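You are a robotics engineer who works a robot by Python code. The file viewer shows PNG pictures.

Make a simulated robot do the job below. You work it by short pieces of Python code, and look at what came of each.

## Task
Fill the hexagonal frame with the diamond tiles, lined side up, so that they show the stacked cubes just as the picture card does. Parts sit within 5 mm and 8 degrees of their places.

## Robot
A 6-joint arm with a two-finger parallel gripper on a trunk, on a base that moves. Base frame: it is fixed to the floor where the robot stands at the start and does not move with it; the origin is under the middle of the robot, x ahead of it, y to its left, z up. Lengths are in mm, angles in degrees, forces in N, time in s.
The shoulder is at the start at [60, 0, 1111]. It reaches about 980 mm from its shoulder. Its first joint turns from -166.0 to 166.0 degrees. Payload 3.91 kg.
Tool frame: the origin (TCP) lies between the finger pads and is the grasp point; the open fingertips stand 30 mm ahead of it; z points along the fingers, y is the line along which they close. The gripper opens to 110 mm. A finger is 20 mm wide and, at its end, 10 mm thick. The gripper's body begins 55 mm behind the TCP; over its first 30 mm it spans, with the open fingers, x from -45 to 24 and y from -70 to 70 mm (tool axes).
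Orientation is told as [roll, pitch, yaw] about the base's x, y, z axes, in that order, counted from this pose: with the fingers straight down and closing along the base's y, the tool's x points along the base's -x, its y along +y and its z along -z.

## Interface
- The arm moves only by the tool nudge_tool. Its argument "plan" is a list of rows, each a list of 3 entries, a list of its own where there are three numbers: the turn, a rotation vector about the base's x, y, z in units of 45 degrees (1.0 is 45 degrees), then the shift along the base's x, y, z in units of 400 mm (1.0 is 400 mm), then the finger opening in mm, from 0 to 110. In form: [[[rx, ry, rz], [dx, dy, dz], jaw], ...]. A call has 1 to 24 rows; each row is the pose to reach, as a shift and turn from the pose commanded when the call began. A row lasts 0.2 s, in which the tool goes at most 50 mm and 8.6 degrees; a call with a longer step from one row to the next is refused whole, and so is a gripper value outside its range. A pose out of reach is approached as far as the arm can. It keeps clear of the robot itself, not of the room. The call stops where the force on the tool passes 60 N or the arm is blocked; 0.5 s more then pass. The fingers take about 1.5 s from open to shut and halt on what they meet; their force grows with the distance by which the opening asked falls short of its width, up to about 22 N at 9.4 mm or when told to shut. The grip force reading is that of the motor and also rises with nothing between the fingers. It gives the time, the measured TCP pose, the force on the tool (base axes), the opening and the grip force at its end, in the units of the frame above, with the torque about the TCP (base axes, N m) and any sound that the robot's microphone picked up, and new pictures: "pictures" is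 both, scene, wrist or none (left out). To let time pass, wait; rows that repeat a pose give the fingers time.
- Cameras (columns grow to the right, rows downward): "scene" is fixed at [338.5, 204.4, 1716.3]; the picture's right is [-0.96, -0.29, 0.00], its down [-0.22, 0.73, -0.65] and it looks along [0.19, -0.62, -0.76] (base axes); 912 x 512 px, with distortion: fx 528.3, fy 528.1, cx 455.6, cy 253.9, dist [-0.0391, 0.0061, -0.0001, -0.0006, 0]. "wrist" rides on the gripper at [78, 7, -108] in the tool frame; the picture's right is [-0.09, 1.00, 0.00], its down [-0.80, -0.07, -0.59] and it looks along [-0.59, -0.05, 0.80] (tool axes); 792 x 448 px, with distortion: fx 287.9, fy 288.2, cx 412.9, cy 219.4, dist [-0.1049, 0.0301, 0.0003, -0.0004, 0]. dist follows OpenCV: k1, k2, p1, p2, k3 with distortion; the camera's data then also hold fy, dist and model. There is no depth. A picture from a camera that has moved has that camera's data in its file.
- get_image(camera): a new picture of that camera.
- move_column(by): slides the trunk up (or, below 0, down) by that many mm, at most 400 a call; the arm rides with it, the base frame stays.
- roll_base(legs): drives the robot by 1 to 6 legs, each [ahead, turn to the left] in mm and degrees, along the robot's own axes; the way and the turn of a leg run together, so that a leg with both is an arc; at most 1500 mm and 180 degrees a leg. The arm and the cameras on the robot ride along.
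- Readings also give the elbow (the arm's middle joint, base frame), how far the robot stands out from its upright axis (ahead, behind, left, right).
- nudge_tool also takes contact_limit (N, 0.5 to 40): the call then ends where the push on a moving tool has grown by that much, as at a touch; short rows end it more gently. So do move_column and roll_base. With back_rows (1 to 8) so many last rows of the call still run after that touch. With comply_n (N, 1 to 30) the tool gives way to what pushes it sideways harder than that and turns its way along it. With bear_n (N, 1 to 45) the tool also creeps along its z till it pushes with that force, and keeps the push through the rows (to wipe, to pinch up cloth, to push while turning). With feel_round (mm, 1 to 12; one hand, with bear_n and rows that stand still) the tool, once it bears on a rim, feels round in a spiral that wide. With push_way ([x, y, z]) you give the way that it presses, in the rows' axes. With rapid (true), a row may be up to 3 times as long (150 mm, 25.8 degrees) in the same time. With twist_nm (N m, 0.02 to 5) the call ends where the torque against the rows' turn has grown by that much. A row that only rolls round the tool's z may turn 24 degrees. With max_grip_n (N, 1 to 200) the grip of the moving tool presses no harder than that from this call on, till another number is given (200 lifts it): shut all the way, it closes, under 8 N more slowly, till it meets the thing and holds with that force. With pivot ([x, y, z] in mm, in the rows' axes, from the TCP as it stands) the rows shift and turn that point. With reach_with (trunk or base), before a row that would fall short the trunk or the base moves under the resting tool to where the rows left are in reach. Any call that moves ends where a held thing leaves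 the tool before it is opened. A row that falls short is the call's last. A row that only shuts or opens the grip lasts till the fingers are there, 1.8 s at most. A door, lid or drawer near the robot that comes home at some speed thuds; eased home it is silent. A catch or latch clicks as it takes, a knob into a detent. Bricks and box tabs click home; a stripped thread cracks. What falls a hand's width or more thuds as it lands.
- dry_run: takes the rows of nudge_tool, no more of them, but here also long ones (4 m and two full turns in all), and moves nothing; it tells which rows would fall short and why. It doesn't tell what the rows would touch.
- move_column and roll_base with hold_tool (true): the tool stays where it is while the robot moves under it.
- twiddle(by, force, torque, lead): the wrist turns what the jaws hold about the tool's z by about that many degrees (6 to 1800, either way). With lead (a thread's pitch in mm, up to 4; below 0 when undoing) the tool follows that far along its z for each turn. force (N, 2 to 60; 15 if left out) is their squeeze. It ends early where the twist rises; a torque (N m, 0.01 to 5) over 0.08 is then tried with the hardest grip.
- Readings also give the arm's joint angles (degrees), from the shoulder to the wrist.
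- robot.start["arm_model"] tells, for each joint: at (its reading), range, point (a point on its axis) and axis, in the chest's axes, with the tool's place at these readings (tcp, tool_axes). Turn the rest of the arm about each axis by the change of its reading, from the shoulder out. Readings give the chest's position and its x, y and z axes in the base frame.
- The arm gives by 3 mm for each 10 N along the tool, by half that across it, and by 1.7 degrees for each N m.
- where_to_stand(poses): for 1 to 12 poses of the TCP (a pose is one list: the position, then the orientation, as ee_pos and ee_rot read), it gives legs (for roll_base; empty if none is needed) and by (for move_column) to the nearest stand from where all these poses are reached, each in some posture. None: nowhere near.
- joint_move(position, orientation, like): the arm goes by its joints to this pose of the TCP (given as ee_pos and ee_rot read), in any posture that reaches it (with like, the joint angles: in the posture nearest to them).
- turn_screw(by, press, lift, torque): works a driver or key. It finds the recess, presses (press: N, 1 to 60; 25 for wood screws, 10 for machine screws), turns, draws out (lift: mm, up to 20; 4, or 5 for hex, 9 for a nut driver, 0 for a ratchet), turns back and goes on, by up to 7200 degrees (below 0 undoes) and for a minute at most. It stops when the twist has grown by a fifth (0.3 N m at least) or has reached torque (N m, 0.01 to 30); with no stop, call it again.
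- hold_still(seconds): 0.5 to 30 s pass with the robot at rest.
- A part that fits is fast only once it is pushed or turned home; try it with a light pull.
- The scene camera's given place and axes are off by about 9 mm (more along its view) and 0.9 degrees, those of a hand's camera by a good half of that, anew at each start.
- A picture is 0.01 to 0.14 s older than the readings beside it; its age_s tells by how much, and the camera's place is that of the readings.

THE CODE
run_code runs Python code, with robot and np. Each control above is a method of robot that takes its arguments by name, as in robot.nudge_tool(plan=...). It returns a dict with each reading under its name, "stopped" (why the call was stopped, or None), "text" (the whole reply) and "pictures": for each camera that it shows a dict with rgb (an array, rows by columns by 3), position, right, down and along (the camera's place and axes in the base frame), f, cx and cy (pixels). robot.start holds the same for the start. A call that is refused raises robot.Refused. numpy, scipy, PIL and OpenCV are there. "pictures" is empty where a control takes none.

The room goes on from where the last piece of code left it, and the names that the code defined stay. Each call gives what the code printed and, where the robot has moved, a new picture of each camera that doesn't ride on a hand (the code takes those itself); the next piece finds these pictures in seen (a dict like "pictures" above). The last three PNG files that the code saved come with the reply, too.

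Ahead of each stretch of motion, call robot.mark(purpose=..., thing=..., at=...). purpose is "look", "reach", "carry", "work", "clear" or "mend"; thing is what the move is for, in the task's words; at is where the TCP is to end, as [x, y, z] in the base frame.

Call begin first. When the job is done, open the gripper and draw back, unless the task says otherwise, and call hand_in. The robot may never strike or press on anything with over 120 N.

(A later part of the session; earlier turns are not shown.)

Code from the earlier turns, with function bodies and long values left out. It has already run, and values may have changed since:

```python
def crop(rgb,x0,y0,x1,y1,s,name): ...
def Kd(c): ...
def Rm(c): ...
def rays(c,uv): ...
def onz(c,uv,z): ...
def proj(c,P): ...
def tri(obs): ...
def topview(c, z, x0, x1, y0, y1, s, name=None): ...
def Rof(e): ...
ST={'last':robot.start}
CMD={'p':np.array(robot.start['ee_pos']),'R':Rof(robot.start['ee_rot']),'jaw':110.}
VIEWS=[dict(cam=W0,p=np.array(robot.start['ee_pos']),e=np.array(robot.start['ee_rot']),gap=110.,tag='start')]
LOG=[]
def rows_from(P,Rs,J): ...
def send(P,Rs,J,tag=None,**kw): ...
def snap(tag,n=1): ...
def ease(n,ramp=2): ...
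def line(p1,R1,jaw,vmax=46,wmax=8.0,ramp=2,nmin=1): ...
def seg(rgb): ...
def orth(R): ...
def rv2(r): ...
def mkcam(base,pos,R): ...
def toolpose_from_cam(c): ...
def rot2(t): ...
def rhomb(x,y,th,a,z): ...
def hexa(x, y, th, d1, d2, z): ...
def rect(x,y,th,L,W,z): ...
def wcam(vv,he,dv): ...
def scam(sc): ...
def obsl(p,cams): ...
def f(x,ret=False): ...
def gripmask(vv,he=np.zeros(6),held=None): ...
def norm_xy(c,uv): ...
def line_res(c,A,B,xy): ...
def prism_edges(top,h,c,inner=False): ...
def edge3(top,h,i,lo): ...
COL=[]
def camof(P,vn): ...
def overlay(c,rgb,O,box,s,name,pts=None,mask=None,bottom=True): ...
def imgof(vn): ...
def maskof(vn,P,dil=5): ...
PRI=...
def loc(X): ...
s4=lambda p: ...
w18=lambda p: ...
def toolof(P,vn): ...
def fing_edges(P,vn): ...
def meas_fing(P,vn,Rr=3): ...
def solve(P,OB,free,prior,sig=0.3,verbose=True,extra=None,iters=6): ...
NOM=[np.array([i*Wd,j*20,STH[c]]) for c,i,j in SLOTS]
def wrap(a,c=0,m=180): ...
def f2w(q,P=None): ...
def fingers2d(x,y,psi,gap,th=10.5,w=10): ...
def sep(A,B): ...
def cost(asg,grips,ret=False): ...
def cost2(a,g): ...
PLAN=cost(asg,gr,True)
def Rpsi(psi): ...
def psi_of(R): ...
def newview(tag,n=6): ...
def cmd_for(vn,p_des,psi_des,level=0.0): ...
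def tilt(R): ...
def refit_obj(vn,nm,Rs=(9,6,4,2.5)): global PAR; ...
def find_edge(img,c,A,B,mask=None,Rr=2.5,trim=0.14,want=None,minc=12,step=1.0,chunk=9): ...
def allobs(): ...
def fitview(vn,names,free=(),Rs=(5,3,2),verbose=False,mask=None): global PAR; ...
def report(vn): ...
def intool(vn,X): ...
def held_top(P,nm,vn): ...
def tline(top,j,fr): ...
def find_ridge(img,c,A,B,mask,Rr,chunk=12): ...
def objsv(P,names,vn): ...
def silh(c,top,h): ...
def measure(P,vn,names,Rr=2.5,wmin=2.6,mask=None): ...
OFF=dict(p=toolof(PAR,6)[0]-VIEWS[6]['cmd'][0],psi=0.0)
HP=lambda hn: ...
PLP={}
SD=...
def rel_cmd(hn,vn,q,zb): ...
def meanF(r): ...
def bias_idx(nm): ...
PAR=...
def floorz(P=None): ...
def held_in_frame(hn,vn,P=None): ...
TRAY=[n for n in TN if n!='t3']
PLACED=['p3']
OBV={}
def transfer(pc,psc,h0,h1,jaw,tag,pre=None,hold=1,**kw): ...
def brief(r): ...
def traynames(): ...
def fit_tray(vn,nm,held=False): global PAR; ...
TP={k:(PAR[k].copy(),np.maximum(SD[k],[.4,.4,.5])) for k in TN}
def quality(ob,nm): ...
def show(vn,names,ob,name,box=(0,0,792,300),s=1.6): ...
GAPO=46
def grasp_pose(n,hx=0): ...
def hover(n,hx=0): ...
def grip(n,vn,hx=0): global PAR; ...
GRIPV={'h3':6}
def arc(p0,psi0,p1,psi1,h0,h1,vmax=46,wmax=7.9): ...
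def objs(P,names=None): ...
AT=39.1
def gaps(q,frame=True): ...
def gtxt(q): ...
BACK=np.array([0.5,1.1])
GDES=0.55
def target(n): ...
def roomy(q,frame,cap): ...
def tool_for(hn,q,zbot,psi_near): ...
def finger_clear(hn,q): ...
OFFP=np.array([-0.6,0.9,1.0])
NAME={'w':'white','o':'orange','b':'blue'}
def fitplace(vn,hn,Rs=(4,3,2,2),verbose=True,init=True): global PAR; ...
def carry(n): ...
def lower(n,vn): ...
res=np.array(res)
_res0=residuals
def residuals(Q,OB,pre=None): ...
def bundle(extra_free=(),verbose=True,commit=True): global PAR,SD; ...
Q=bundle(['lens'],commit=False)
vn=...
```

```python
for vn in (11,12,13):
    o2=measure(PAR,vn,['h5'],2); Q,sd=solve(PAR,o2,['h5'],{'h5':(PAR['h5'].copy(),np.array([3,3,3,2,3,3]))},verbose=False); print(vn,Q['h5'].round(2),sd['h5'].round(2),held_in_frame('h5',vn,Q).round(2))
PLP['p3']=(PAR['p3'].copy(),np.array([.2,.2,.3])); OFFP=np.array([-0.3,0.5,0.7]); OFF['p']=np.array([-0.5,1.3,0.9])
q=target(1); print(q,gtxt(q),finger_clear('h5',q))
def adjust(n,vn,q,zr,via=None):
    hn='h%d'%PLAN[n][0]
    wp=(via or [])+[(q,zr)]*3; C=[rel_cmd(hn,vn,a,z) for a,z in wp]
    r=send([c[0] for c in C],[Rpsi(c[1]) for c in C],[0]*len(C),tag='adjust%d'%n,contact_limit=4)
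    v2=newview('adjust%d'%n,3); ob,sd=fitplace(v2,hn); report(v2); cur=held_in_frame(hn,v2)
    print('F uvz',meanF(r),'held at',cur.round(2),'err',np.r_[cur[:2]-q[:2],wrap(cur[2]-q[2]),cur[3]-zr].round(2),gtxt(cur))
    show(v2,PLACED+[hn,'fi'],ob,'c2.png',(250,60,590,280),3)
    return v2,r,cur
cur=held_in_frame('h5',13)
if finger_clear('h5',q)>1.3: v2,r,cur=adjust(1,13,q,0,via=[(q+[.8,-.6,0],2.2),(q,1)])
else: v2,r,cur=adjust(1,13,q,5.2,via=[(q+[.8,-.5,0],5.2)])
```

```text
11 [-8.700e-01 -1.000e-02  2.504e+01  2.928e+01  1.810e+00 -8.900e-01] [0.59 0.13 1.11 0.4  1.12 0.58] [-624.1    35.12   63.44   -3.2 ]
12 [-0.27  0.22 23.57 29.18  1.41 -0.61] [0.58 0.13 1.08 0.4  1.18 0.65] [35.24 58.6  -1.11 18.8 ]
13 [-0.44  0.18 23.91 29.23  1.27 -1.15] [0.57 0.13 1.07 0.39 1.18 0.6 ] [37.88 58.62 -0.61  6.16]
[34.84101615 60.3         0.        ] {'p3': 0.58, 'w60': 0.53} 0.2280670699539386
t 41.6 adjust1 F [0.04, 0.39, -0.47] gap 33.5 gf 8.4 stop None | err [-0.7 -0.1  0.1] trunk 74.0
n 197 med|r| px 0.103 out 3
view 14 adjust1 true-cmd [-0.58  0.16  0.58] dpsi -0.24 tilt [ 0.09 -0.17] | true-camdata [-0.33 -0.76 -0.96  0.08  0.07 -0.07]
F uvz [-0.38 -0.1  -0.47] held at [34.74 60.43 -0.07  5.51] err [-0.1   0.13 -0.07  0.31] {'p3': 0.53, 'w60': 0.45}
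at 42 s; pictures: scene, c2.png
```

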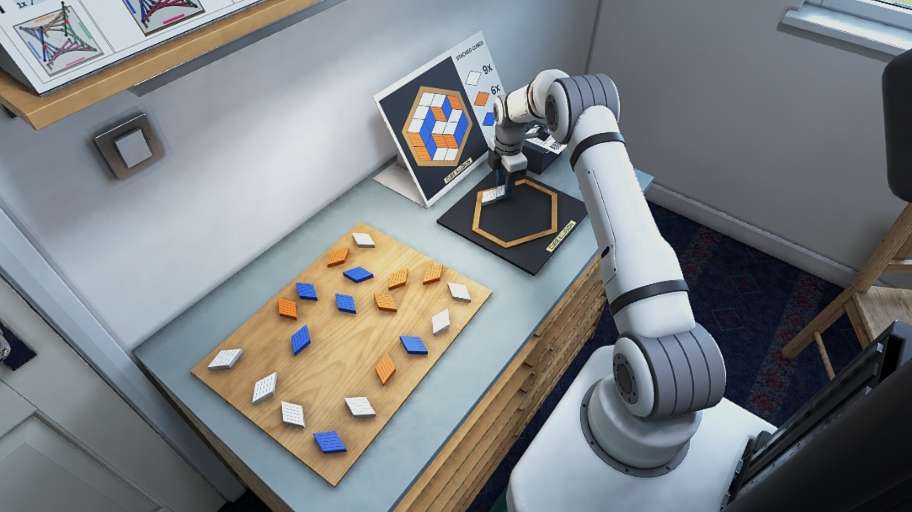

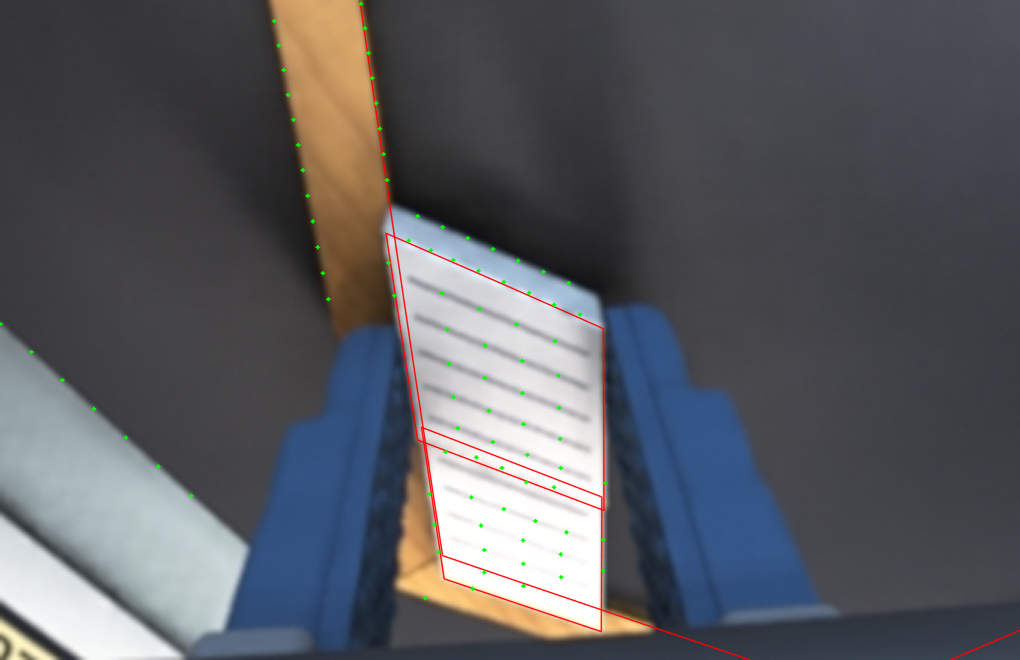

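```python
def finger_clear(hn,q):
    h=PAR[hn]; pl=[p[3] for p in PLAN if 'h%d'%p[0]==hn][0]; ps=wrap(q[2]-h[3],pl-PAR['frame'][2]); c=q[:2]+rot2(ps)@[h[0],-h[1]]
    return min([sep(F,rhomb(*PAR[p],AT,0)[:,:2]) for F in fingers2d(c[0],c[1],ps,34,17) for p in PLACED]+[99])
print(finger_clear('h5',q)); assert finger_clear('h5',q)>1.3
def release(n,vn,rows=()):
    global PAR
    k=PLAN[n][0]; hn='h%d'%k; pn='p%d'%k; cur=held_in_frame(hn,vn)
    if len(rows):
        C=[rel_cmd(hn,vn,a,z) for a,z in rows]; cur=np.r_[rows[-1][0],rows[-1][1]]
        r=send([c[0] for c in C],[Rpsi(c[1]) for c in C],[0]*len(C),tag='set%d'%n,contact_limit=4); print(meanF(r))
    robot.mark(purpose='clear',thing=NAME[COL[k]]+' diamond tile',at=CMD['p'].round(1).tolist())
    r=send([CMD['p']],[CMD['R']],[GAPO],tag='open%d'%n)
    v2=newview('released%d'%n,3); PAR[pn]=np.r_[cur[:2],wrap(cur[2],NOM[n][2])]; PLP[pn]=(PAR[pn].copy(),np.array([1,1,1.5])); PLACED.append(pn); c0=PAR[pn].copy()
    ob,sd=fitplace(v2,None); report(v2)
    PLACED.remove(pn); gt=gtxt(PAR[pn]); PLACED.append(pn)
    # is it flat and at full depth?
    hb=hn+'b'; tp=objs(PAR,[pn])[pn][0]; d=toolof(PAR,v2)[1].T@(tp[0]-tp[2])
    PAR[hb]=np.r_[intool(v2,tp.mean(0)),wrap(np.degrees(np.arctan2(d[1],-d[0]))),0,0]
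    o2=[dict(o,o=hb) for o in ob if o['o']==pn]; Q,s2=solve(PAR,o2,[hb],{hb:(PAR[hb].copy(),np.array([3,3,3,2,5,5]))},verbose=False)
    print('placed',pn,PAR[pn].round(2),'drift',(PAR[pn]-c0).round(2),'off nominal',(PAR[pn]-NOM[n]).round(2),gt,quality(ob,pn),'height',held_in_frame(hb,v2,Q)[3].round(1),'tilt',Q[hb][4:].round(1))
    show(v2,PLACED+['fi'],ob,'c3.png',(130,0,690,290),2.2)
    assert quality(ob,pn)[0]>=15 and np.abs(PAR[pn]-c0).max()<1.5
    return v2
v3=release(1,14,[(q,3),(q,1),(q,0),(q,0),(q,0)])
```

```text
1.9613281859966314
t 42.8 set1 F [-0.38, 0.53, -0.03] gap 33.5 gf 8.0 stop None | err [-0.6 -0.2 -0.8] trunk 74.0
[-0.36 -0.54 -0.03]
t 43.6 open1 F [-0.61, 0.33, 0.14] gap 46.4 gf 0.0 stop None | err [-0.4 -0.3 -1.2] trunk 74.0
n 198 med|r| px 0.113 out 0
view 15 released1 true-cmd [-0.61 -0.23  0.44] dpsi 0.13 tilt [ 0.14 -0.08] | true-camdata [-0.65  0.11  1.01  0.04  0.02 -0.02]
placed p5 [34.97 60.08  0.3 ] drift [ 0.12 -0.22  0.3 ] off nominal [0.32 0.08 0.3 ] {'p3': 0.87, 'w60': 0.51} (41, 0.19, 3) height -2.3 tilt [7.3 4.3]
at 44 s; pictures: scene, c3.png
```

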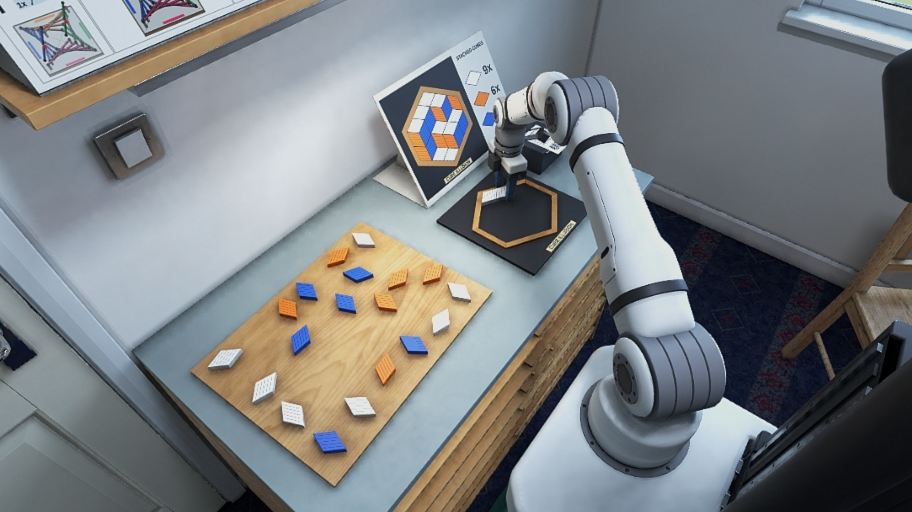

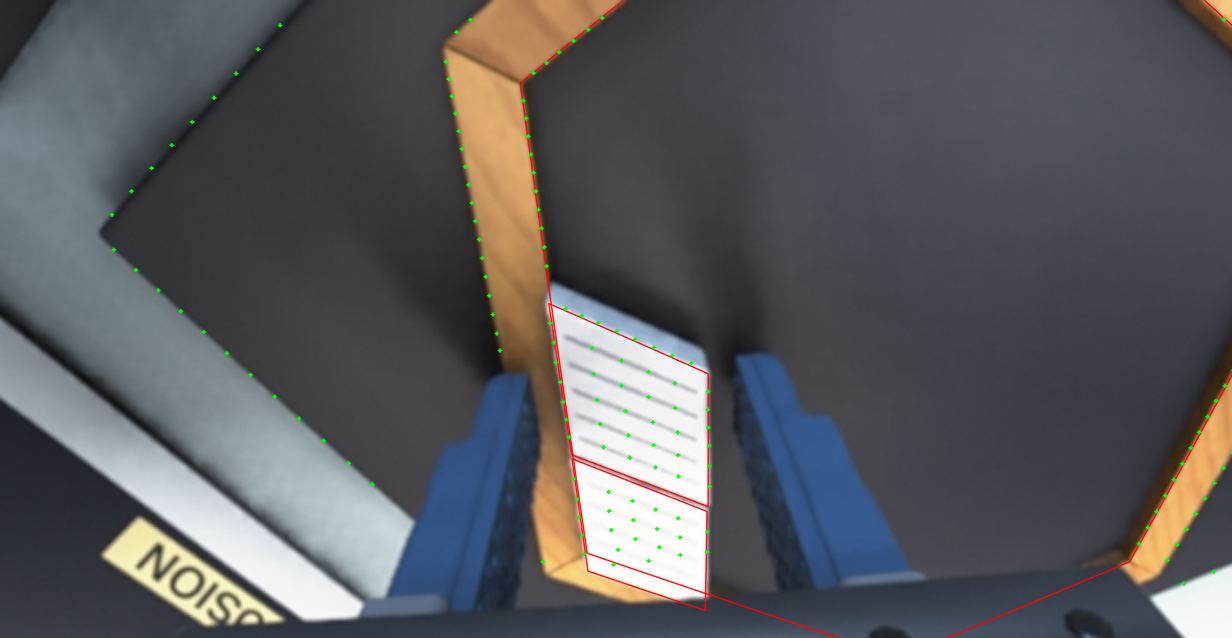

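```python
vn=hover(2,-2)
crop(VIEWS[vn]['cam']['rgb'],320,80,520,260,4,'c2.png')
```

```text
t 47.3 hover2 F [0.2, 0.2, -0.4] gap 46.4 gf 0.0 stop None | err [-0.1 -1.1 -0.2] trunk 74.0
n 272 med|r| px 0.17 out 19
view 16 hover2 true-cmd [-0.93 -0.33  0.51] dpsi 0.06 tilt [-0.07  0.11] | true-camdata [-0.95  1.37  0.4   0.    0.06  0.03]
t0 shift [ 1.27 -0.45  4.61] quality (41, 0.09, 4)
at 47 s; pictures: scene, c1.png, c2.png
```

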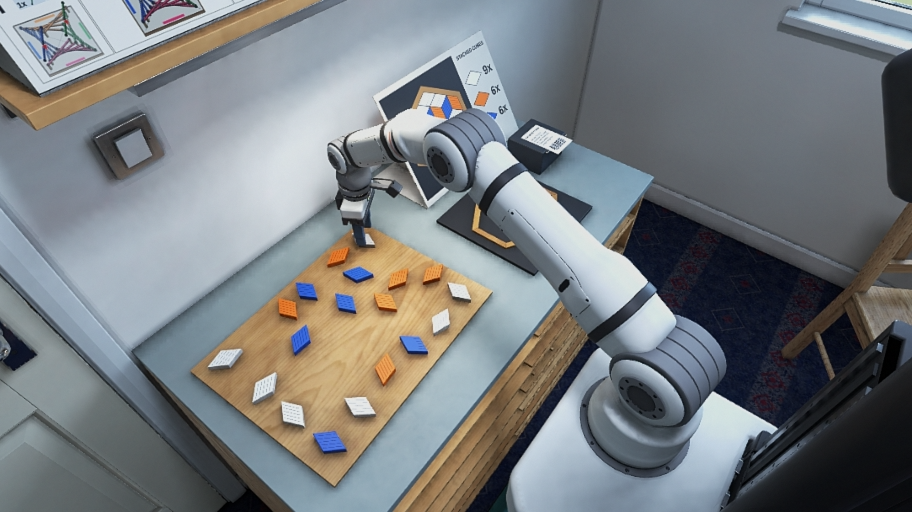

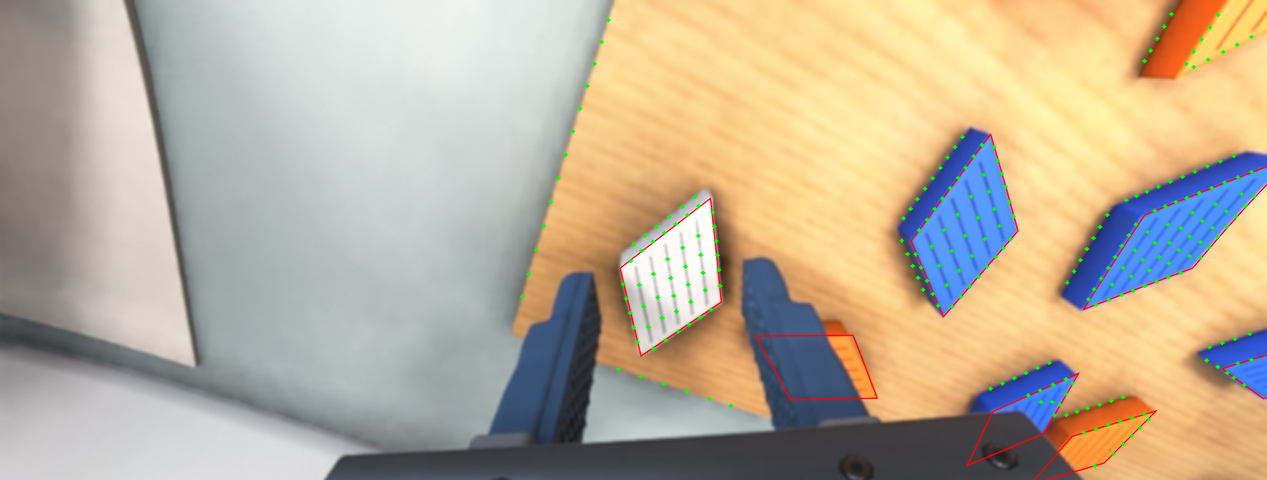

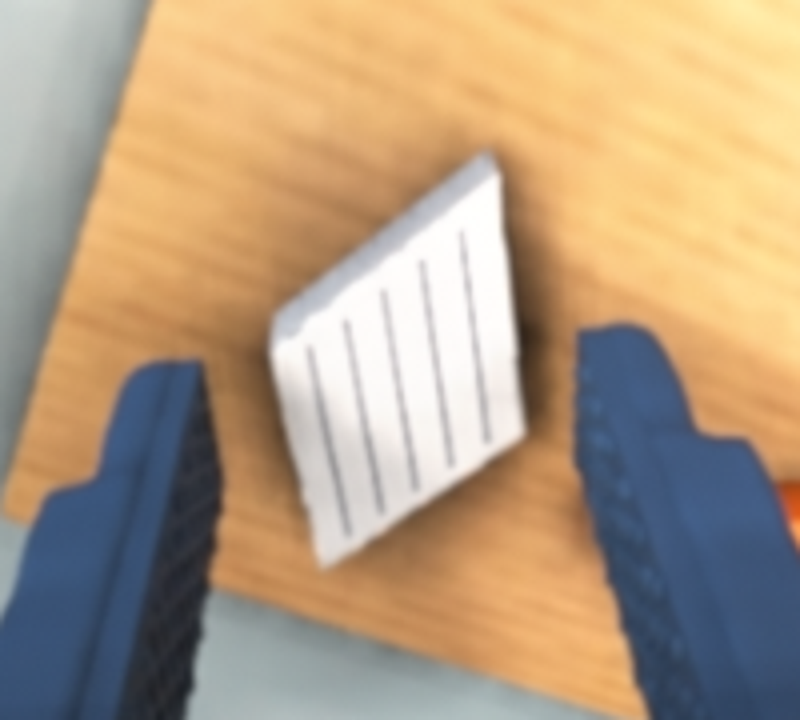

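```python
v2=grip(2,vn,-2)
vn=carry(2)
r=robot.hold_still(seconds=0.5); ST['last']=r
v3=newview('settle2',3); ob,sd=fitplace(v3,'h0'); report(v3); print(held_in_frame('h0',v3).round(2), r['time_s'])
```

```text
t 49.6 grip2 F [0.18, 0.21, 0.07] gap 33.6 gf 8.5 stop None | err [ 0.9 -1.1  0.2] trunk 74.0
n 197 med|r| px 0.222 out 23
view 17 grip2 true-cmd [-1.26  0.3   0.97] dpsi 0.06 tilt [0.   0.21] | true-camdata [-0.7   0.46 -0.61  0.12 -0.   -0.04]
h0 [-2.520e+00  2.000e-02  2.626e+01 -2.982e+01 -0.000e+00 -0.000e+00] expected x -2.24 z by size 26.28 (38, 0.08, 4)
t 53.3 carry2 F [0.1, -0.5, 0.0] gap 33.6 gf 8.4 stop None | err [-1.8  0.2 -0.7] trunk 74.0
n 218 med|r| px 0.083 out 0
view 18 carry2 true-cmd [-1.48  0.97  1.35] dpsi 0.19 tilt [-0.36 -0.11] | true-camdata [ 1.1  -0.49  0.51  0.1  -0.09  0.07]
slip [-0.26  0.01  0.   -0.09  0.04 -0.24] (38, 0.09, 4) held at [-35.06  58.08   0.09  18.66] sd [0.05 0.06 0.07 0.04 0.03 0.02]
n 219 med|r| px 0.075 out 1
view 19 settle2 true-cmd [-1.51  1.05  1.02] dpsi 0.23 tilt [-0.32 -0.07] | true-camdata [ 1.13 -0.45  0.11  0.12 -0.06  0.07]
[-35.17  57.98   0.07  18.29] 53.8
at 54 s; pictures: scene, c2.png, c1.png
```

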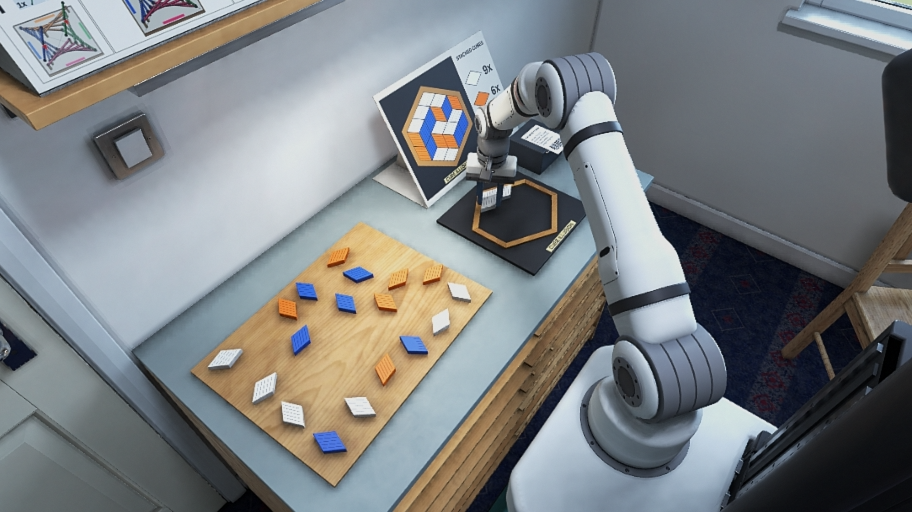

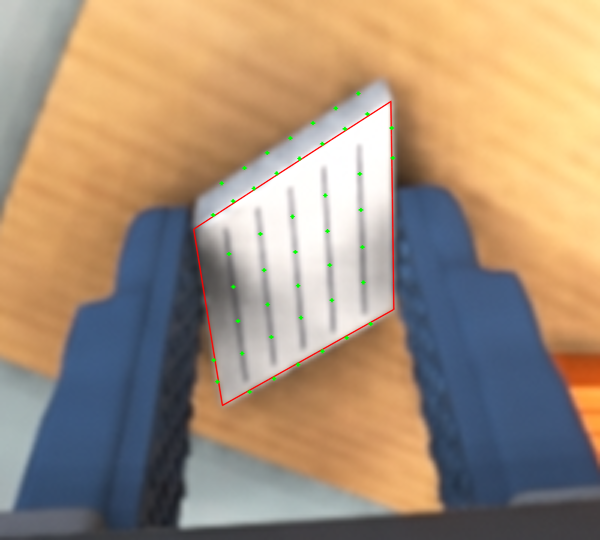

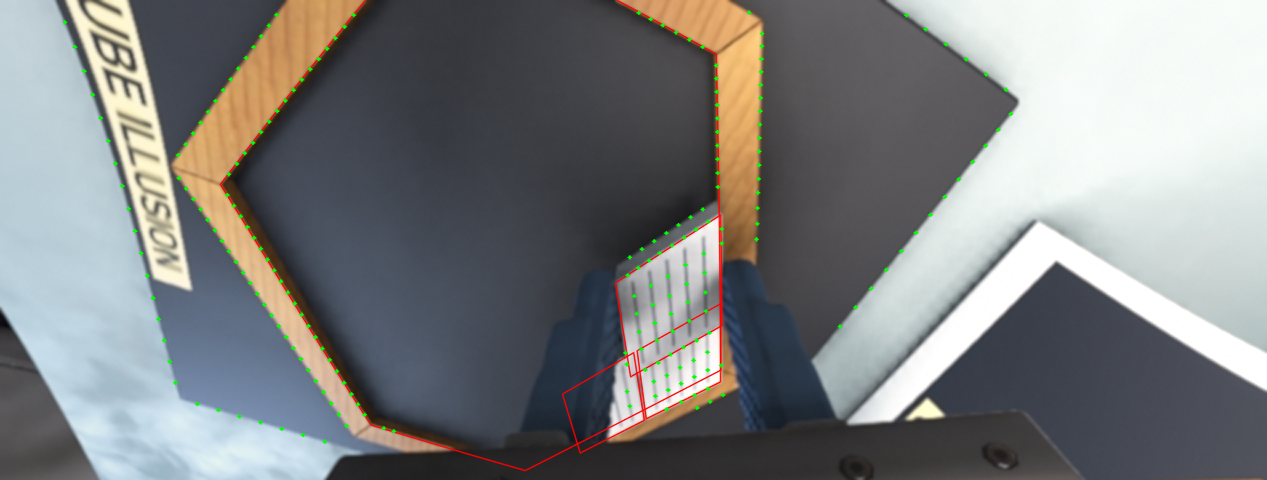

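```python
def status(n,r,tag,q,zr):
    hn='h%d'%PLAN[n][0]
    v2=newview(tag+str(n),3); ob,sd=fitplace(v2,hn); report(v2); cur=held_in_frame(hn,v2)
    err=np.r_[cur[:2]-q[:2],wrap(cur[2]-q[2]),cur[3]-zr]
    print('  F uvz',meanF(r),'held at',cur.round(2),'err',err.round(2),gtxt(cur))
    show(v2,PLACED+[hn,'fi'],ob,'c2.png',(250,60,590,280),3)
    return v2,cur,err
def moveheld(n,vn,wp,tag,**kw):
    hn='h%d'%PLAN[n][0]; C=[rel_cmd(hn,vn,a,z) for a,z in wp]
    return send([c[0] for c in C],[Rpsi(c[1]) for c in C],[0]*len(C),tag=tag+str(n),**kw)
def roomy(q,frame,cap):
    D=np.mgrid[-4.5:4.51:.25,-4.5:4.51:.25].reshape(2,-1).T
    sc=[min(min(list(gaps(q+[*d,0],frame).values())+[9]),cap)-0.08*np.linalg.norm(d) for d in D]
    return q+[*D[int(np.argmax(sc))],0]
n=2; q=target(n); qb=roomy(q,True,2.5); print(q,gtxt(q),qb-q,finger_clear('h0',q),finger_clear('h0',qb))
r=moveheld(n,v3,[(qb,14),(qb,9),(qb,5),(qb,3),(qb,3)],'lower',contact_limit=4)
v4,cur,err=status(n,r,'lower',qb,3)
```

```text
[-34.69101615  60.2          0.        ] {'p3': 0.53, 'p5': 1.45, 'w120': 0.69} [-0.25 -2.25  0.  ] 3.454133271864575 4.794617287848354
t 55.1 lower2 F [0.2, 0.6, -0.1] gap 33.6 gf 8.4 stop None | err [-0.5  0.4  0.2] trunk 74.0
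n 214 med|r| px 0.079 out 1
view 20 lower2 true-cmd [0.01 0.27 1.51] dpsi 0.31 tilt [-0.32 -0.09] | true-camdata [ 0.54 -0.27 -0.59  0.05 -0.16 -0.01]
  F uvz [-0.63 -0.02 -0.1 ] held at [-34.73  59.68   0.13   3.5 ] err [0.21 1.73 0.13 0.5 ] {'p3': 0.96, 'p5': 1.09, 'w120': 1.1}
at 55 s; pictures: scene, c2.png
```

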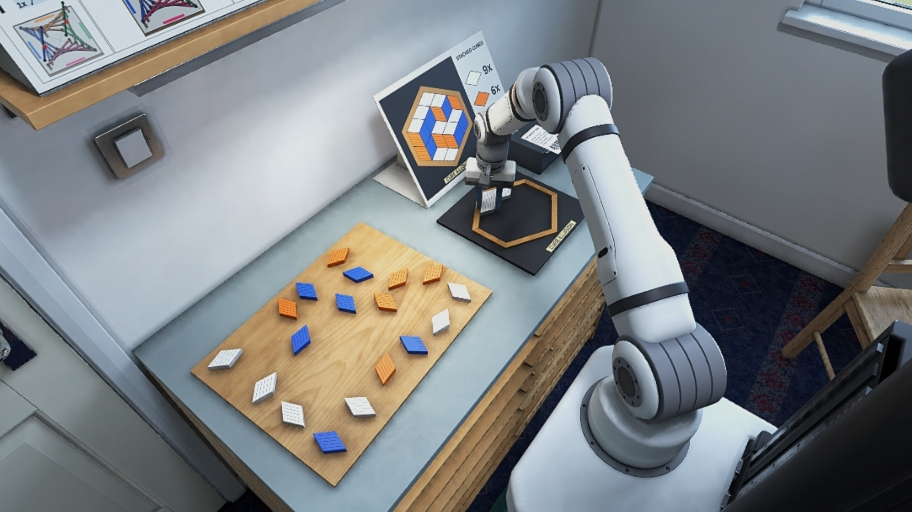

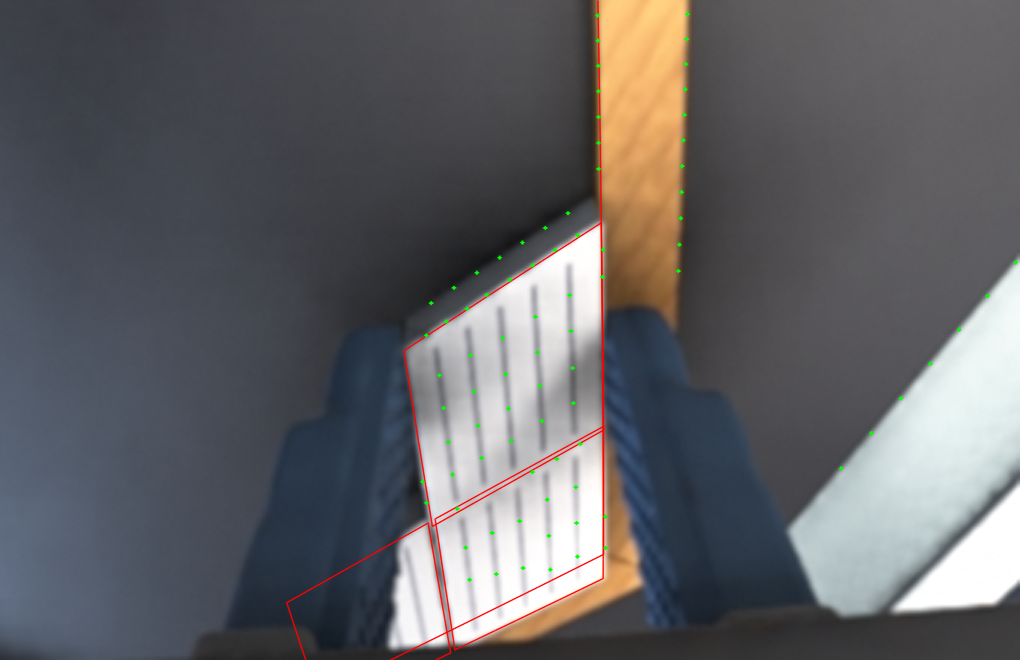

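```python
SETT=[(9,),(15,),(14,),(13,),(20,)]; SETT=[9,13,14,15,20]
def settled(psi,p):
    o=np.array([toolof(PAR,v)[0]-VIEWS[v]['cmd'][0] for v in SETT]); dps=np.array([wrap(psi_of(toolof(PAR,v)[1])-psi_of(VIEWS[v]['cmd'][1])) for v in SETT])
    w=np.array([np.exp(-((psi_of(VIEWS[v]['cmd'][1])-psi)/55)**2-(np.linalg.norm(VIEWS[v]['cmd'][0][:2]-p[:2])/90)**2)+1e-3 for v in SETT]); w/=w.sum()
    return w@o,w@dps
def abs_cmd(n,q,z):
    hn='h%d'%PLAN[n][0]; pt,ps=tool_for(hn,q,z,PLAN[n][3]); o,d=settled(ps,pt)
    Rt=[toolof(PAR,v)[1] for v in range(len(VIEWS)) if VIEWS[v]['tag'].startswith('carry')][-1]
    pt=pt-(Rt@PAR[hn][:3]-Rpsi(psi_of(Rt))@PAR[hn][:3])
    return pt-o,ps-d
def release(n,vn,rows=()):
    global PAR
    k=PLAN[n][0]; hn='h%d'%k; pn='p%d'%k; cur=held_in_frame(hn,vn)
    if len(rows):
        cur=np.r_[rows[-1][0],rows[-1][1]]; r=moveheld(n,vn,rows,'set',contact_limit=4); print(meanF(r))
    robot.mark(purpose='clear',thing=NAME[COL[k]]+' diamond tile',at=CMD['p'].round(1).tolist())
    r=send([CMD['p']],[CMD['R']],[GAPO],tag='open%d'%n)
    v2=newview('released%d'%n,3); PAR[pn]=np.r_[cur[:2],wrap(cur[2],NOM[n][2])]; PLP[pn]=(PAR[pn].copy(),np.array([1,1,1.5])); PLACED.append(pn); c0=PAR[pn].copy()
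    ob,sd=fitplace(v2,None); report(v2); SETT.append(v2)
    PLACED.remove(pn); gt=gtxt(PAR[pn]); PLACED.append(pn)
    print('PLACED',n,pn,PAR[pn].round(2),'drift',(PAR[pn]-c0).round(2),'off nominal',(PAR[pn]-NOM[n]).round(2),gt,quality(ob,pn))
    show(v2,PLACED+['fi'],ob,'c3.png',(130,0,690,290),2.2)
    assert quality(ob,pn)[0]>=15 and np.abs(PAR[pn]-c0).max()<1.5
    return v2
v5=release(2,v4,[(q,1.5),(q,0),(q,0)])
Q=bundle()
for v in SETT: report(v)
```

```text
t 56.3 set2 F [-0.5, 1.4, 0.5] gap 33.6 gf 8.5 stop stopped in row 3: the force on the tool changed by as much as was asked; the commanded pose now lies on the row's line, as far along as the tool got | err [0. 0. 0.] trunk 74.0
   > stopped in row 3: the force on the tool changed by as much as was asked; the commanded pose now lies on the row's line, as far along as the tool got
[-1.14 -0.96  0.5 ]
t 56.9 open2 F [0.26, 0.26, 0.24] gap 46.5 gf 0.1 stop None | err [ 0.1  0.  -0.4] trunk 74.0
n 218 med|r| px 0.08 out 0
   moved? p0 [-0.39 -0.13 -0.33] [0.08 0.05 0.13]
view 21 released2 true-cmd [-0.46 -0.47 -0.26] dpsi 0.08 tilt [0.21 0.04] | true-camdata [ 1.09  0.7  -0.11  0.03 -0.16  0.11]
PLACED 2 p0 [-35.08  60.07  -0.33] drift [-0.39 -0.13 -0.33] off nominal [-0.44  0.07 -0.33] {'p3': 0.89, 'p5': 1.45, 'w120': 0.44} (40, 0.06, 3)
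n 6310 med|r| px 0.124 out 242
he [-2.706, -5.166, 4.301, -0.5, -0.31, -0.214] [0.15 0.09 0.41 0.02 0.02 0.04]
tile [38.805, 12.254, 822.873] [0.04 0.04 0.45]
frame [477.468, -745.724, -110.625, 104.517, 87.128, 13.269, 818.484, 6.948] [0.21 0.21 0.04 0.08 0.06 0.02 0.45 0.07]
tray [729.574, -315.304, -107.686, 497.86, 378.631, 14.185] [0.25 0.23 0.04 0.38 0.34 0.06]
board [-0.074, -0.003, 279.623, 279.576] [0.03 0.04 0.22 0.25]
fing [9.705, 0.814, 29.948] [0.08 0.07 0.29]
bias [0.56, 0.232, 0.03, 0.382, 0.021] [0.03 0.03 0.03 0.02 0.04]
lin [0.171] [0.]
ptop [8.22] [0.07]
h0 [-2.657, 0.048, 26.218, -29.958, 0.174, -0.41] [0.16 0.03 0.43 0.08 0.19 0.24]
h3 [0.844, 0.032, 25.341, -30.142, 0.289, -0.18] [0.15 0.03 0.42 0.09 0.18 0.24]
h5 [-1.363, 0.045, 25.693, 29.819, -0.204, -0.286] [0.16 0.06 0.42 0.12 0.18 0.23]
p0 [-35.14, 60.056, -0.329] [0.09 0.06 0.13]
p3 [0.18, 80.166, -0.196] [0.04 0.07 0.07]
p5 [35.059, 60.012, 0.395] [0.08 0.06 0.12]
view 9 released0 true-cmd [-0.25  0.86  1.06] dpsi -0.03 tilt [-0.2   0.05] | true-camdata [ 0.85  0.7   0.05 -0.01  0.05 -0.01]
view 13 lower1 true-cmd [-0.99  0.16  0.26] dpsi -0.27 tilt [ 0.07 -0.2 ] | true-camdata [-1.19 -0.3   0.19  0.02  0.01 -0.08]
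view 14 adjust1 true-cmd [-0.81  0.23  0.47] dpsi -0.25 tilt [ 0.05 -0.2 ] | true-camdata [-0.56 -0.7  -1.06  0.03  0.04 -0.08]
view 15 released1 true-cmd [-0.85 -0.18  0.29] dpsi 0.12 tilt [ 0.11 -0.1 ] | true-camdata [-0.89  0.16  0.85  0.01 -0.01 -0.03]
view 20 lower2 true-cmd [-0.24  0.32  1.52] dpsi 0.31 tilt [-0.35 -0.08] | true-camdata [ 0.29 -0.21 -0.58  0.02 -0.15 -0.02]
view 21 released2 true-cmd [-0.69 -0.42 -0.27] dpsi 0.08 tilt [0.19 0.06] | true-camdata [ 0.87  0.74 -0.12  0.01 -0.13  0.11]
at 57 s; pictures: scene, c3.png
```

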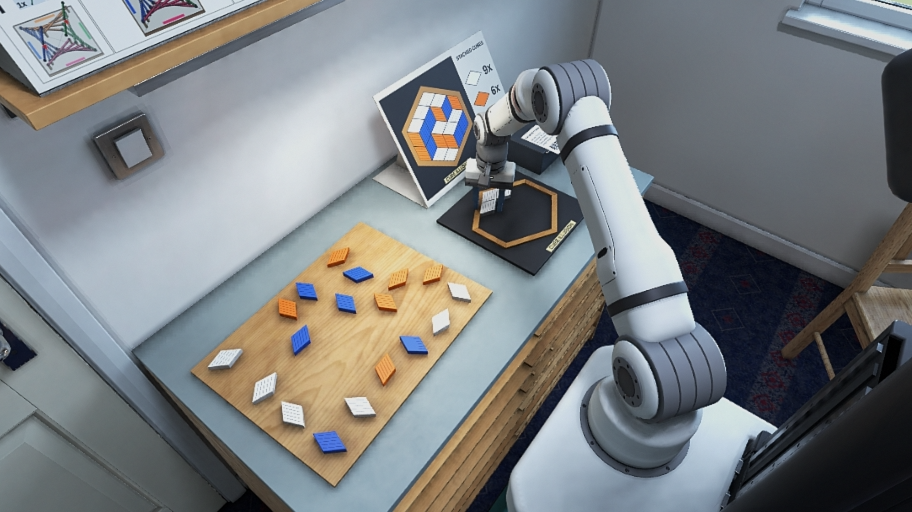

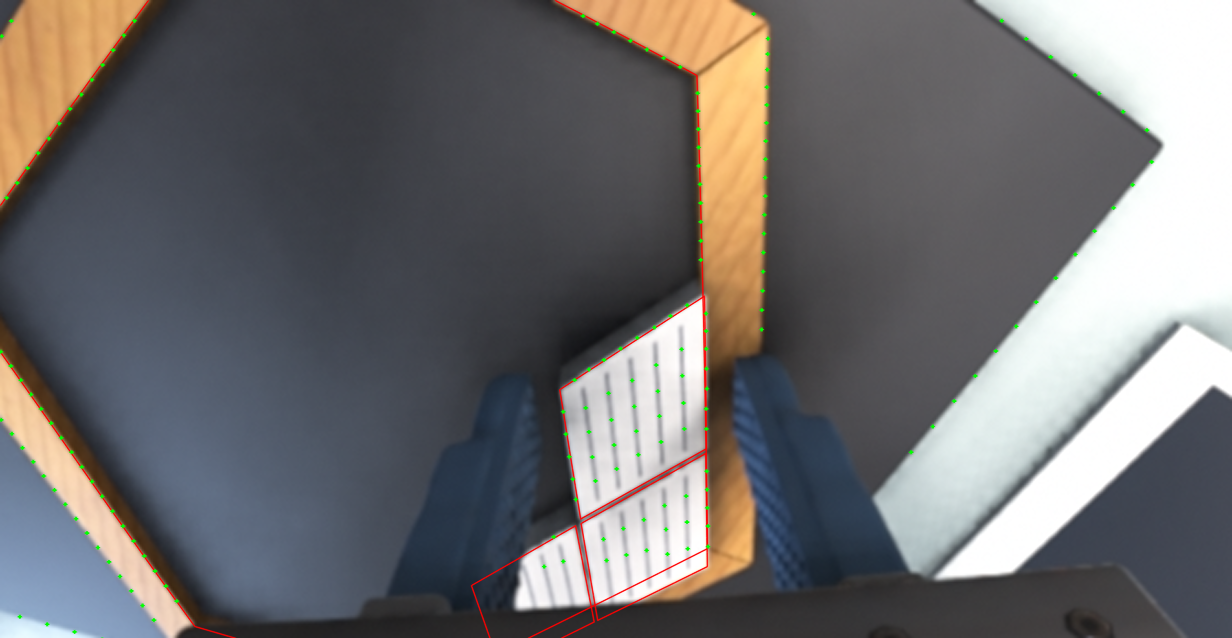

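```python
pp,pps=rel_cmd('h0',20,q,0); pa,Ra=toolof(PAR,21)
print('planned',pp.round(2),round(pps,2),'| CMD',CMD['p'],psi_of(CMD['R']),'| true-planned',(pa-pp).round(2),psi_of(Ra)-pps,tilt(Ra))
CMD['p']=pp.copy(); CMD['p'][2]=max(pp[2],pa[2]-1.3); CMD['R']=Rpsi(pps); VIEWS[21]['cmd']=(CMD['p'].copy(),CMD['R'].copy()); report(21)
def send(P,Rs,J,tag=None,**kw):
    r=robot.nudge_tool(plan=rows_from(P,Rs,J),**kw); ST['last']=r
    if r['stopped'] is None: CMD.update(p=np.array(P[-1],float),R=Rs[-1],jaw=J[-1])
    else:
        import re
        m=re.search(r'row (\d+)',r['stopped']); i=int(m.group(1))-1 if m else len(P)-1
        A=np.array(P[i-1] if i>0 else CMD['p'],float); B=np.array(P[i],float); d=B-A
        s=1 if d@d<1e-6 else np.clip((np.array(r['ee_pos'])-[0,0.5,0]-A)@d/(d@d),0,1)
        CMD.update(p=A+s*d,R=Rs[i],jaw=J[i])
    LOG.append(dict(tag=tag,cmd=dict(CMD),**{k:v for k,v in r.items() if k!='pictures'})); brief(r); return r
def carry(n):
    k,g,pk,pl=PLAN[n]; hn='h%d'%k; q=target(n); qa=roomy(q,False,2.5)
    robot.mark(purpose='carry',thing=NAME[COL[k]]+' diamond tile',at=tool_for(hn,q,0,pl)[0].round(1).tolist())
    pt,pst=tool_for(hn,qa,19,pl); o,d=settled(pst,pt)
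    r=transfer(pt-o,pst-d,60,40,0,'carry%d'%n,pre=[(5,0)],hold=0); assert r['stopped'] is None and 32<r['finger_gap']<35
    vn=newview('carry%d'%n,3); h0=PAR[hn].copy(); ob,sd=fitplace(vn,hn); report(vn)
    print('  slip',(PAR[hn]-h0).round(2),quality(ob,hn),'held at',held_in_frame(hn,vn).round(2),'sd',sd['v%d'%vn].round(2))
    show(vn,PLACED+[hn,'fi'],ob,'c1.png')
    assert quality(ob,hn)[0]>=22 and np.abs(PAR[hn]-h0)[:3].max()<0.8
    return vn
def lower(n):
    k,g,pk,pl=PLAN[n]; hn='h%d'%k; q=target(n); qa=roomy(q,False,2.3); qb=roomy(q,True,1.8)
    free=min(finger_clear(hn,q),finger_clear(hn,qb))>1.3; zr=0.5 if free else 30-PAR[hn][2]+1.1
    print('  target',q.round(2),gtxt(q),'via',(qa-q)[:2].round(1),(qb-q)[:2].round(1),'release at',round(zr,1))
    wp=[(qa,14.5),(qa,10.5),(qb,8)]+([(qb,4),((q+qb)/2,1.8),(q,1.2),(q,zr)] if free else [(qb,zr+.6),((q+qb)/2,zr),(q,zr)])+[(q,zr)]
    C=[abs_cmd(n,a,z) for a,z in wp]
    r=send([c[0] for c in C],[Rpsi(c[1]) for c in C],[0]*len(C),tag='lower%d'%n,contact_limit=4)
    v2,cur,err=status(n,r,'lower',q,zr); ST.update(q=q,zr=zr,free=free)
    return v2,r,cur,err
vn=hover(3,-2); v2=grip(3,vn,-2); vn=carry(3); v2,r,cur,err=lower(3)
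```

```text
planned [ 545.74 -732.01  851.38] -80.98 | CMD [ 546.4 -730.9  852.9] -81.1 | true-planned [-0.03  0.69  1.25] -0.046735266545496756 [0.1857345  0.06023214]
view 21 released2 true-cmd [-0.03  0.69  1.25] dpsi -0.05 tilt [0.19 0.06] | true-camdata [ 0.87  0.74 -0.12  0.01 -0.13  0.11]
t 61.2 hover3 F [0.8, -0.2, 0.0] gap 46.5 gf 0.0 stop None | err [0.8 1.1 1.4] trunk 74.0
n 264 med|r| px 0.144 out 24
view 22 hover3 true-cmd [-1.12  1.47  2.35] dpsi 0.01 tilt [ 0.05 -0.06] | true-camdata [ 0.07  1.41  1.45  0.03 -0.11  0.04]
t8 shift [ 0.47  0.23 -0.02] quality (41, 0.12, 4)
t 63.6 grip3 F [-0.18, 0.1, 0.29] gap 33.5 gf 8.9 stop None | err [0.1 1.7 0.7] trunk 74.0
n 202 med|r| px 0.175 out 15
view 23 grip3 true-cmd [-1.35  1.08  2.39] dpsi 0.04 tilt [0.08 0.15] | true-camdata [0.33 0.05 0.52 0.04 0.01 0.06]
h8 [ -1.01   0.03  26.04 -29.96   0.    -0.  ] expected x -1.61 z by size 26.41 (34, 0.09, 4)
t 68.0 carry3 F [-0.6, -0.1, 0.2] gap 33.5 gf 8.0 stop None | err [ 0.1  2.3 -0.4] trunk 74.0
n 224 med|r| px 0.086 out 0
view 24 carry3 true-cmd [-0.41  1.61  0.86] dpsi -0.37 tilt [0.27 0.1 ] | true-camdata [ 0.52  0.1  -0.56  0.02  0.03  0.02]
  slip [ 0.05  0.01  0.03 -0.01  0.14 -0.12] (37, 0.07, 4) held at [-71.4   37.6   -0.47  18.52] sd [0.05 0.06 0.09 0.05 0.03 0.02]
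  target [-69.33  40.1    0.  ] {'p0': 0.51, 'w120': 0.8, 'w180': 1.32} via [-1.  -1.5] [ 0.5 -2. ] release at 0.5
t 69.8 lower3 F [0.4, -1.0, -0.1] gap 33.5 gf 8.0 stop None | err [0.5 0.2 1.1] trunk 74.0
n 241 med|r| px 0.084 out 0
view 25 lower3 true-cmd [-0.25 -0.06  1.7 ] dpsi -0.4 tilt [0.23 0.08] | true-camdata [ 0.31  0.53 -0.76  0.03  0.05 -0.03]
  F uvz [ 0.8   0.72 -0.1 ] held at [-68.59  40.3   -0.32   1.  ] err [ 0.74  0.2  -0.32  0.5 ] {'p0': 0.12, 'w120': 0.83, 'w180': 2.06}
at 70 s; pictures: scene, c1.png, c2.png
```

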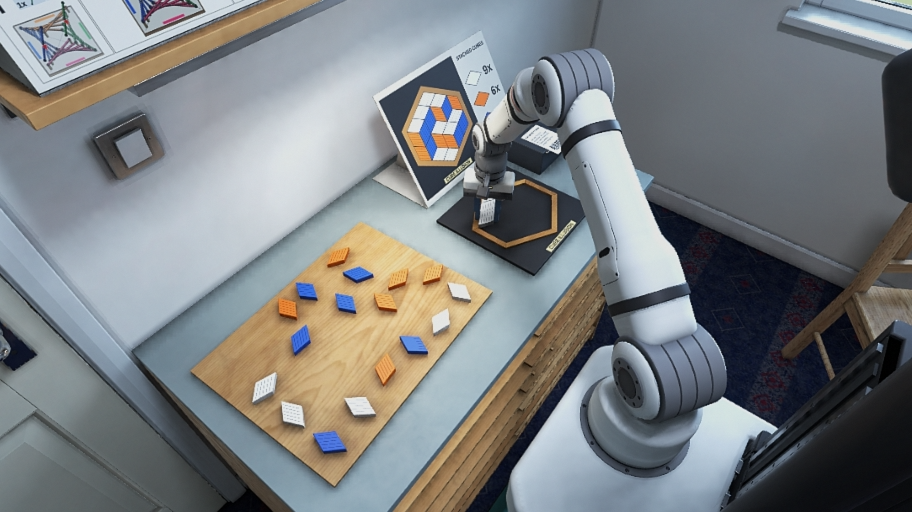

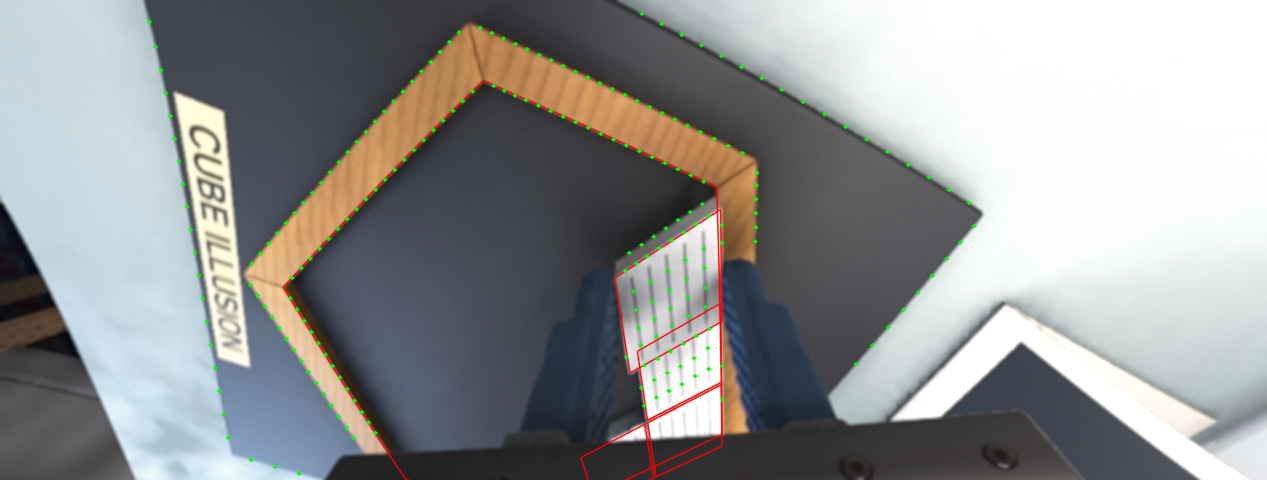

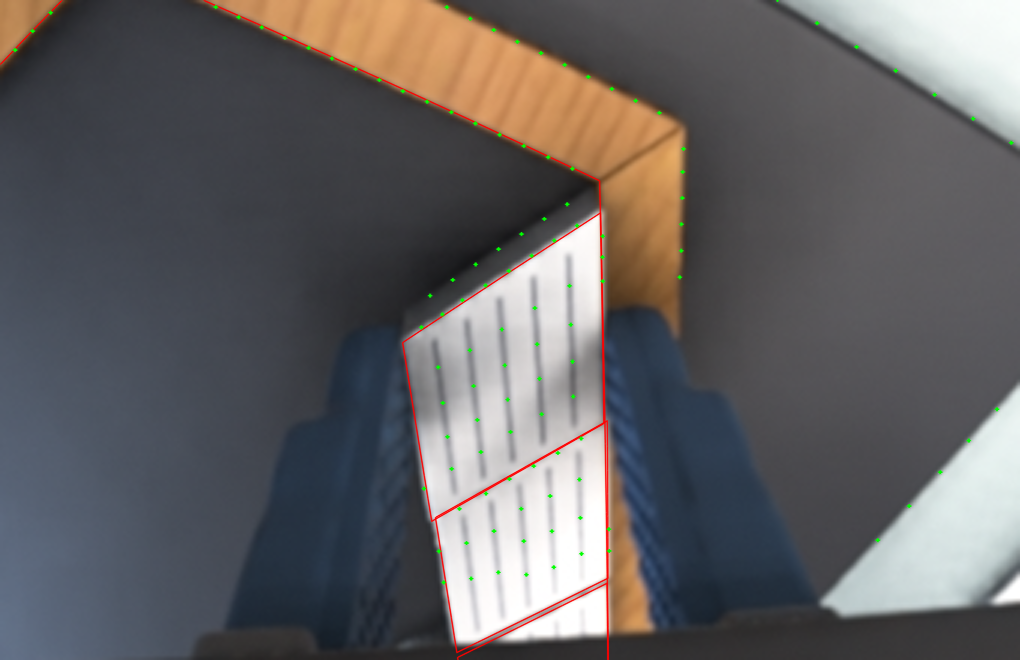

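```python
SETT.append(v2); OFF['p']=np.array([-1.0,0.9,1.4])
v3=release(3,v2)
vn=hover(4); v2=grip(4,vn); vn=carry(4); v2,r,cur,err=lower(4)
```

```text
t 70.8 open3 F [0.23, 0.28, 0.06] gap 46.5 gf 0.1 stop None | err [0.8 0.1 0.7] trunk 74.0
n 239 med|r| px 0.078 out 0
view 26 released3 true-cmd [ 0.01 -0.31  1.07] dpsi -0.17 tilt [0.23 0.08] | true-camdata [ 0.21  0.32  0.6   0.11  0.02 -0.04]
PLACED 3 p8 [-68.54  40.53  -0.12] drift [0.05 0.23 0.2 ] off nominal [ 0.74  0.53 -0.12] {'p0': -0.15, 'w120': 0.77, 'w180': 2.11} (41, 0.06, 3)
t 74.5 hover4 F [0.2, -0.4, -0.8] gap 46.5 gf 0.1 stop None | err [ 2.6 -0.1  0.7] trunk 74.0
n 345 med|r| px 0.14 out 8
view 27 hover4 true-cmd [ 0.49 -0.37  2.62] dpsi -0.45 tilt [-0.03  0.38] | true-camdata [-0.86 -0.04  1.36 -0.17  0.04 -0.01]
t13 shift [0.45 0.4  0.32] quality (43, 0.06, 4)
t 76.7 grip4 F [-0.14, -0.05, 0.14] gap 33.3 gf 9.6 stop None | err [1.9 0.1 1.1] trunk 74.0
n 276 med|r| px 0.145 out 12
view 28 grip4 true-cmd [0.2  0.5  2.64] dpsi 0.02 tilt [0.01 0.4 ] | true-camdata [-0.26  0.63  0.19  0.02 -0.1  -0.04]
h13 [-1.28 -0.19 26.02 29.67 -0.   -0.  ] expected x -0.99 z by size 25.76 (34, 0.06, 4)
t 81.1 carry4 F [0.2, -0.5, 0.3] gap 33.3 gf 9.6 stop None | err [0.6 1.  0.7] trunk 74.0
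n 183 med|r| px 0.094 out 0
view 29 carry4 true-cmd [0.86 0.61 2.1 ] dpsi 0.0 tilt [-0.18  0.2 ] | true-camdata [-0.42  0.14  0.75 -0.02 -0.03 -0.02]
  slip [ 0.02  0.04 -0.08 -0.06 -0.1   0.02] (37, 0.16, 4) held at [ 86.58  30.14 120.05  20.61] sd [0.08 0.11 0.18 0.06 0.05 0.04]
  target [ 86.7  30.4 120. ] {'p5': 1.31, 'w0': 0.88, 'w60': 0.52} via [ 0.8 -0.8] [-1.  -1.2] release at 0.5
t 82.9 lower4 F [0.4, 0.9, -0.4] gap 33.3 gf 10.1 stop None | err [0.1 1.  0.7] trunk 74.0
n 189 med|r| px 0.111 out 0
   moved? p5 [-1.3  -0.15  0.05] [0.14 0.11 0.37]
view 30 lower4 true-cmd [0.09 0.37 2.05] dpsi -0.13 tilt [-0.05  0.29] | true-camdata [ 0.93  1.01 -0.67  0.13  0.05 -0.05]
  F uvz [-0.98  0.06 -0.4 ] held at [ 86.11  31.03 120.02   2.05] err [-0.59  0.63  0.02  1.55] {'p5': 1.83, 'w0': 1.46, 'w60': 0.26}
at 83 s; pictures: scene, c3.png, c1.png, c2.png
```

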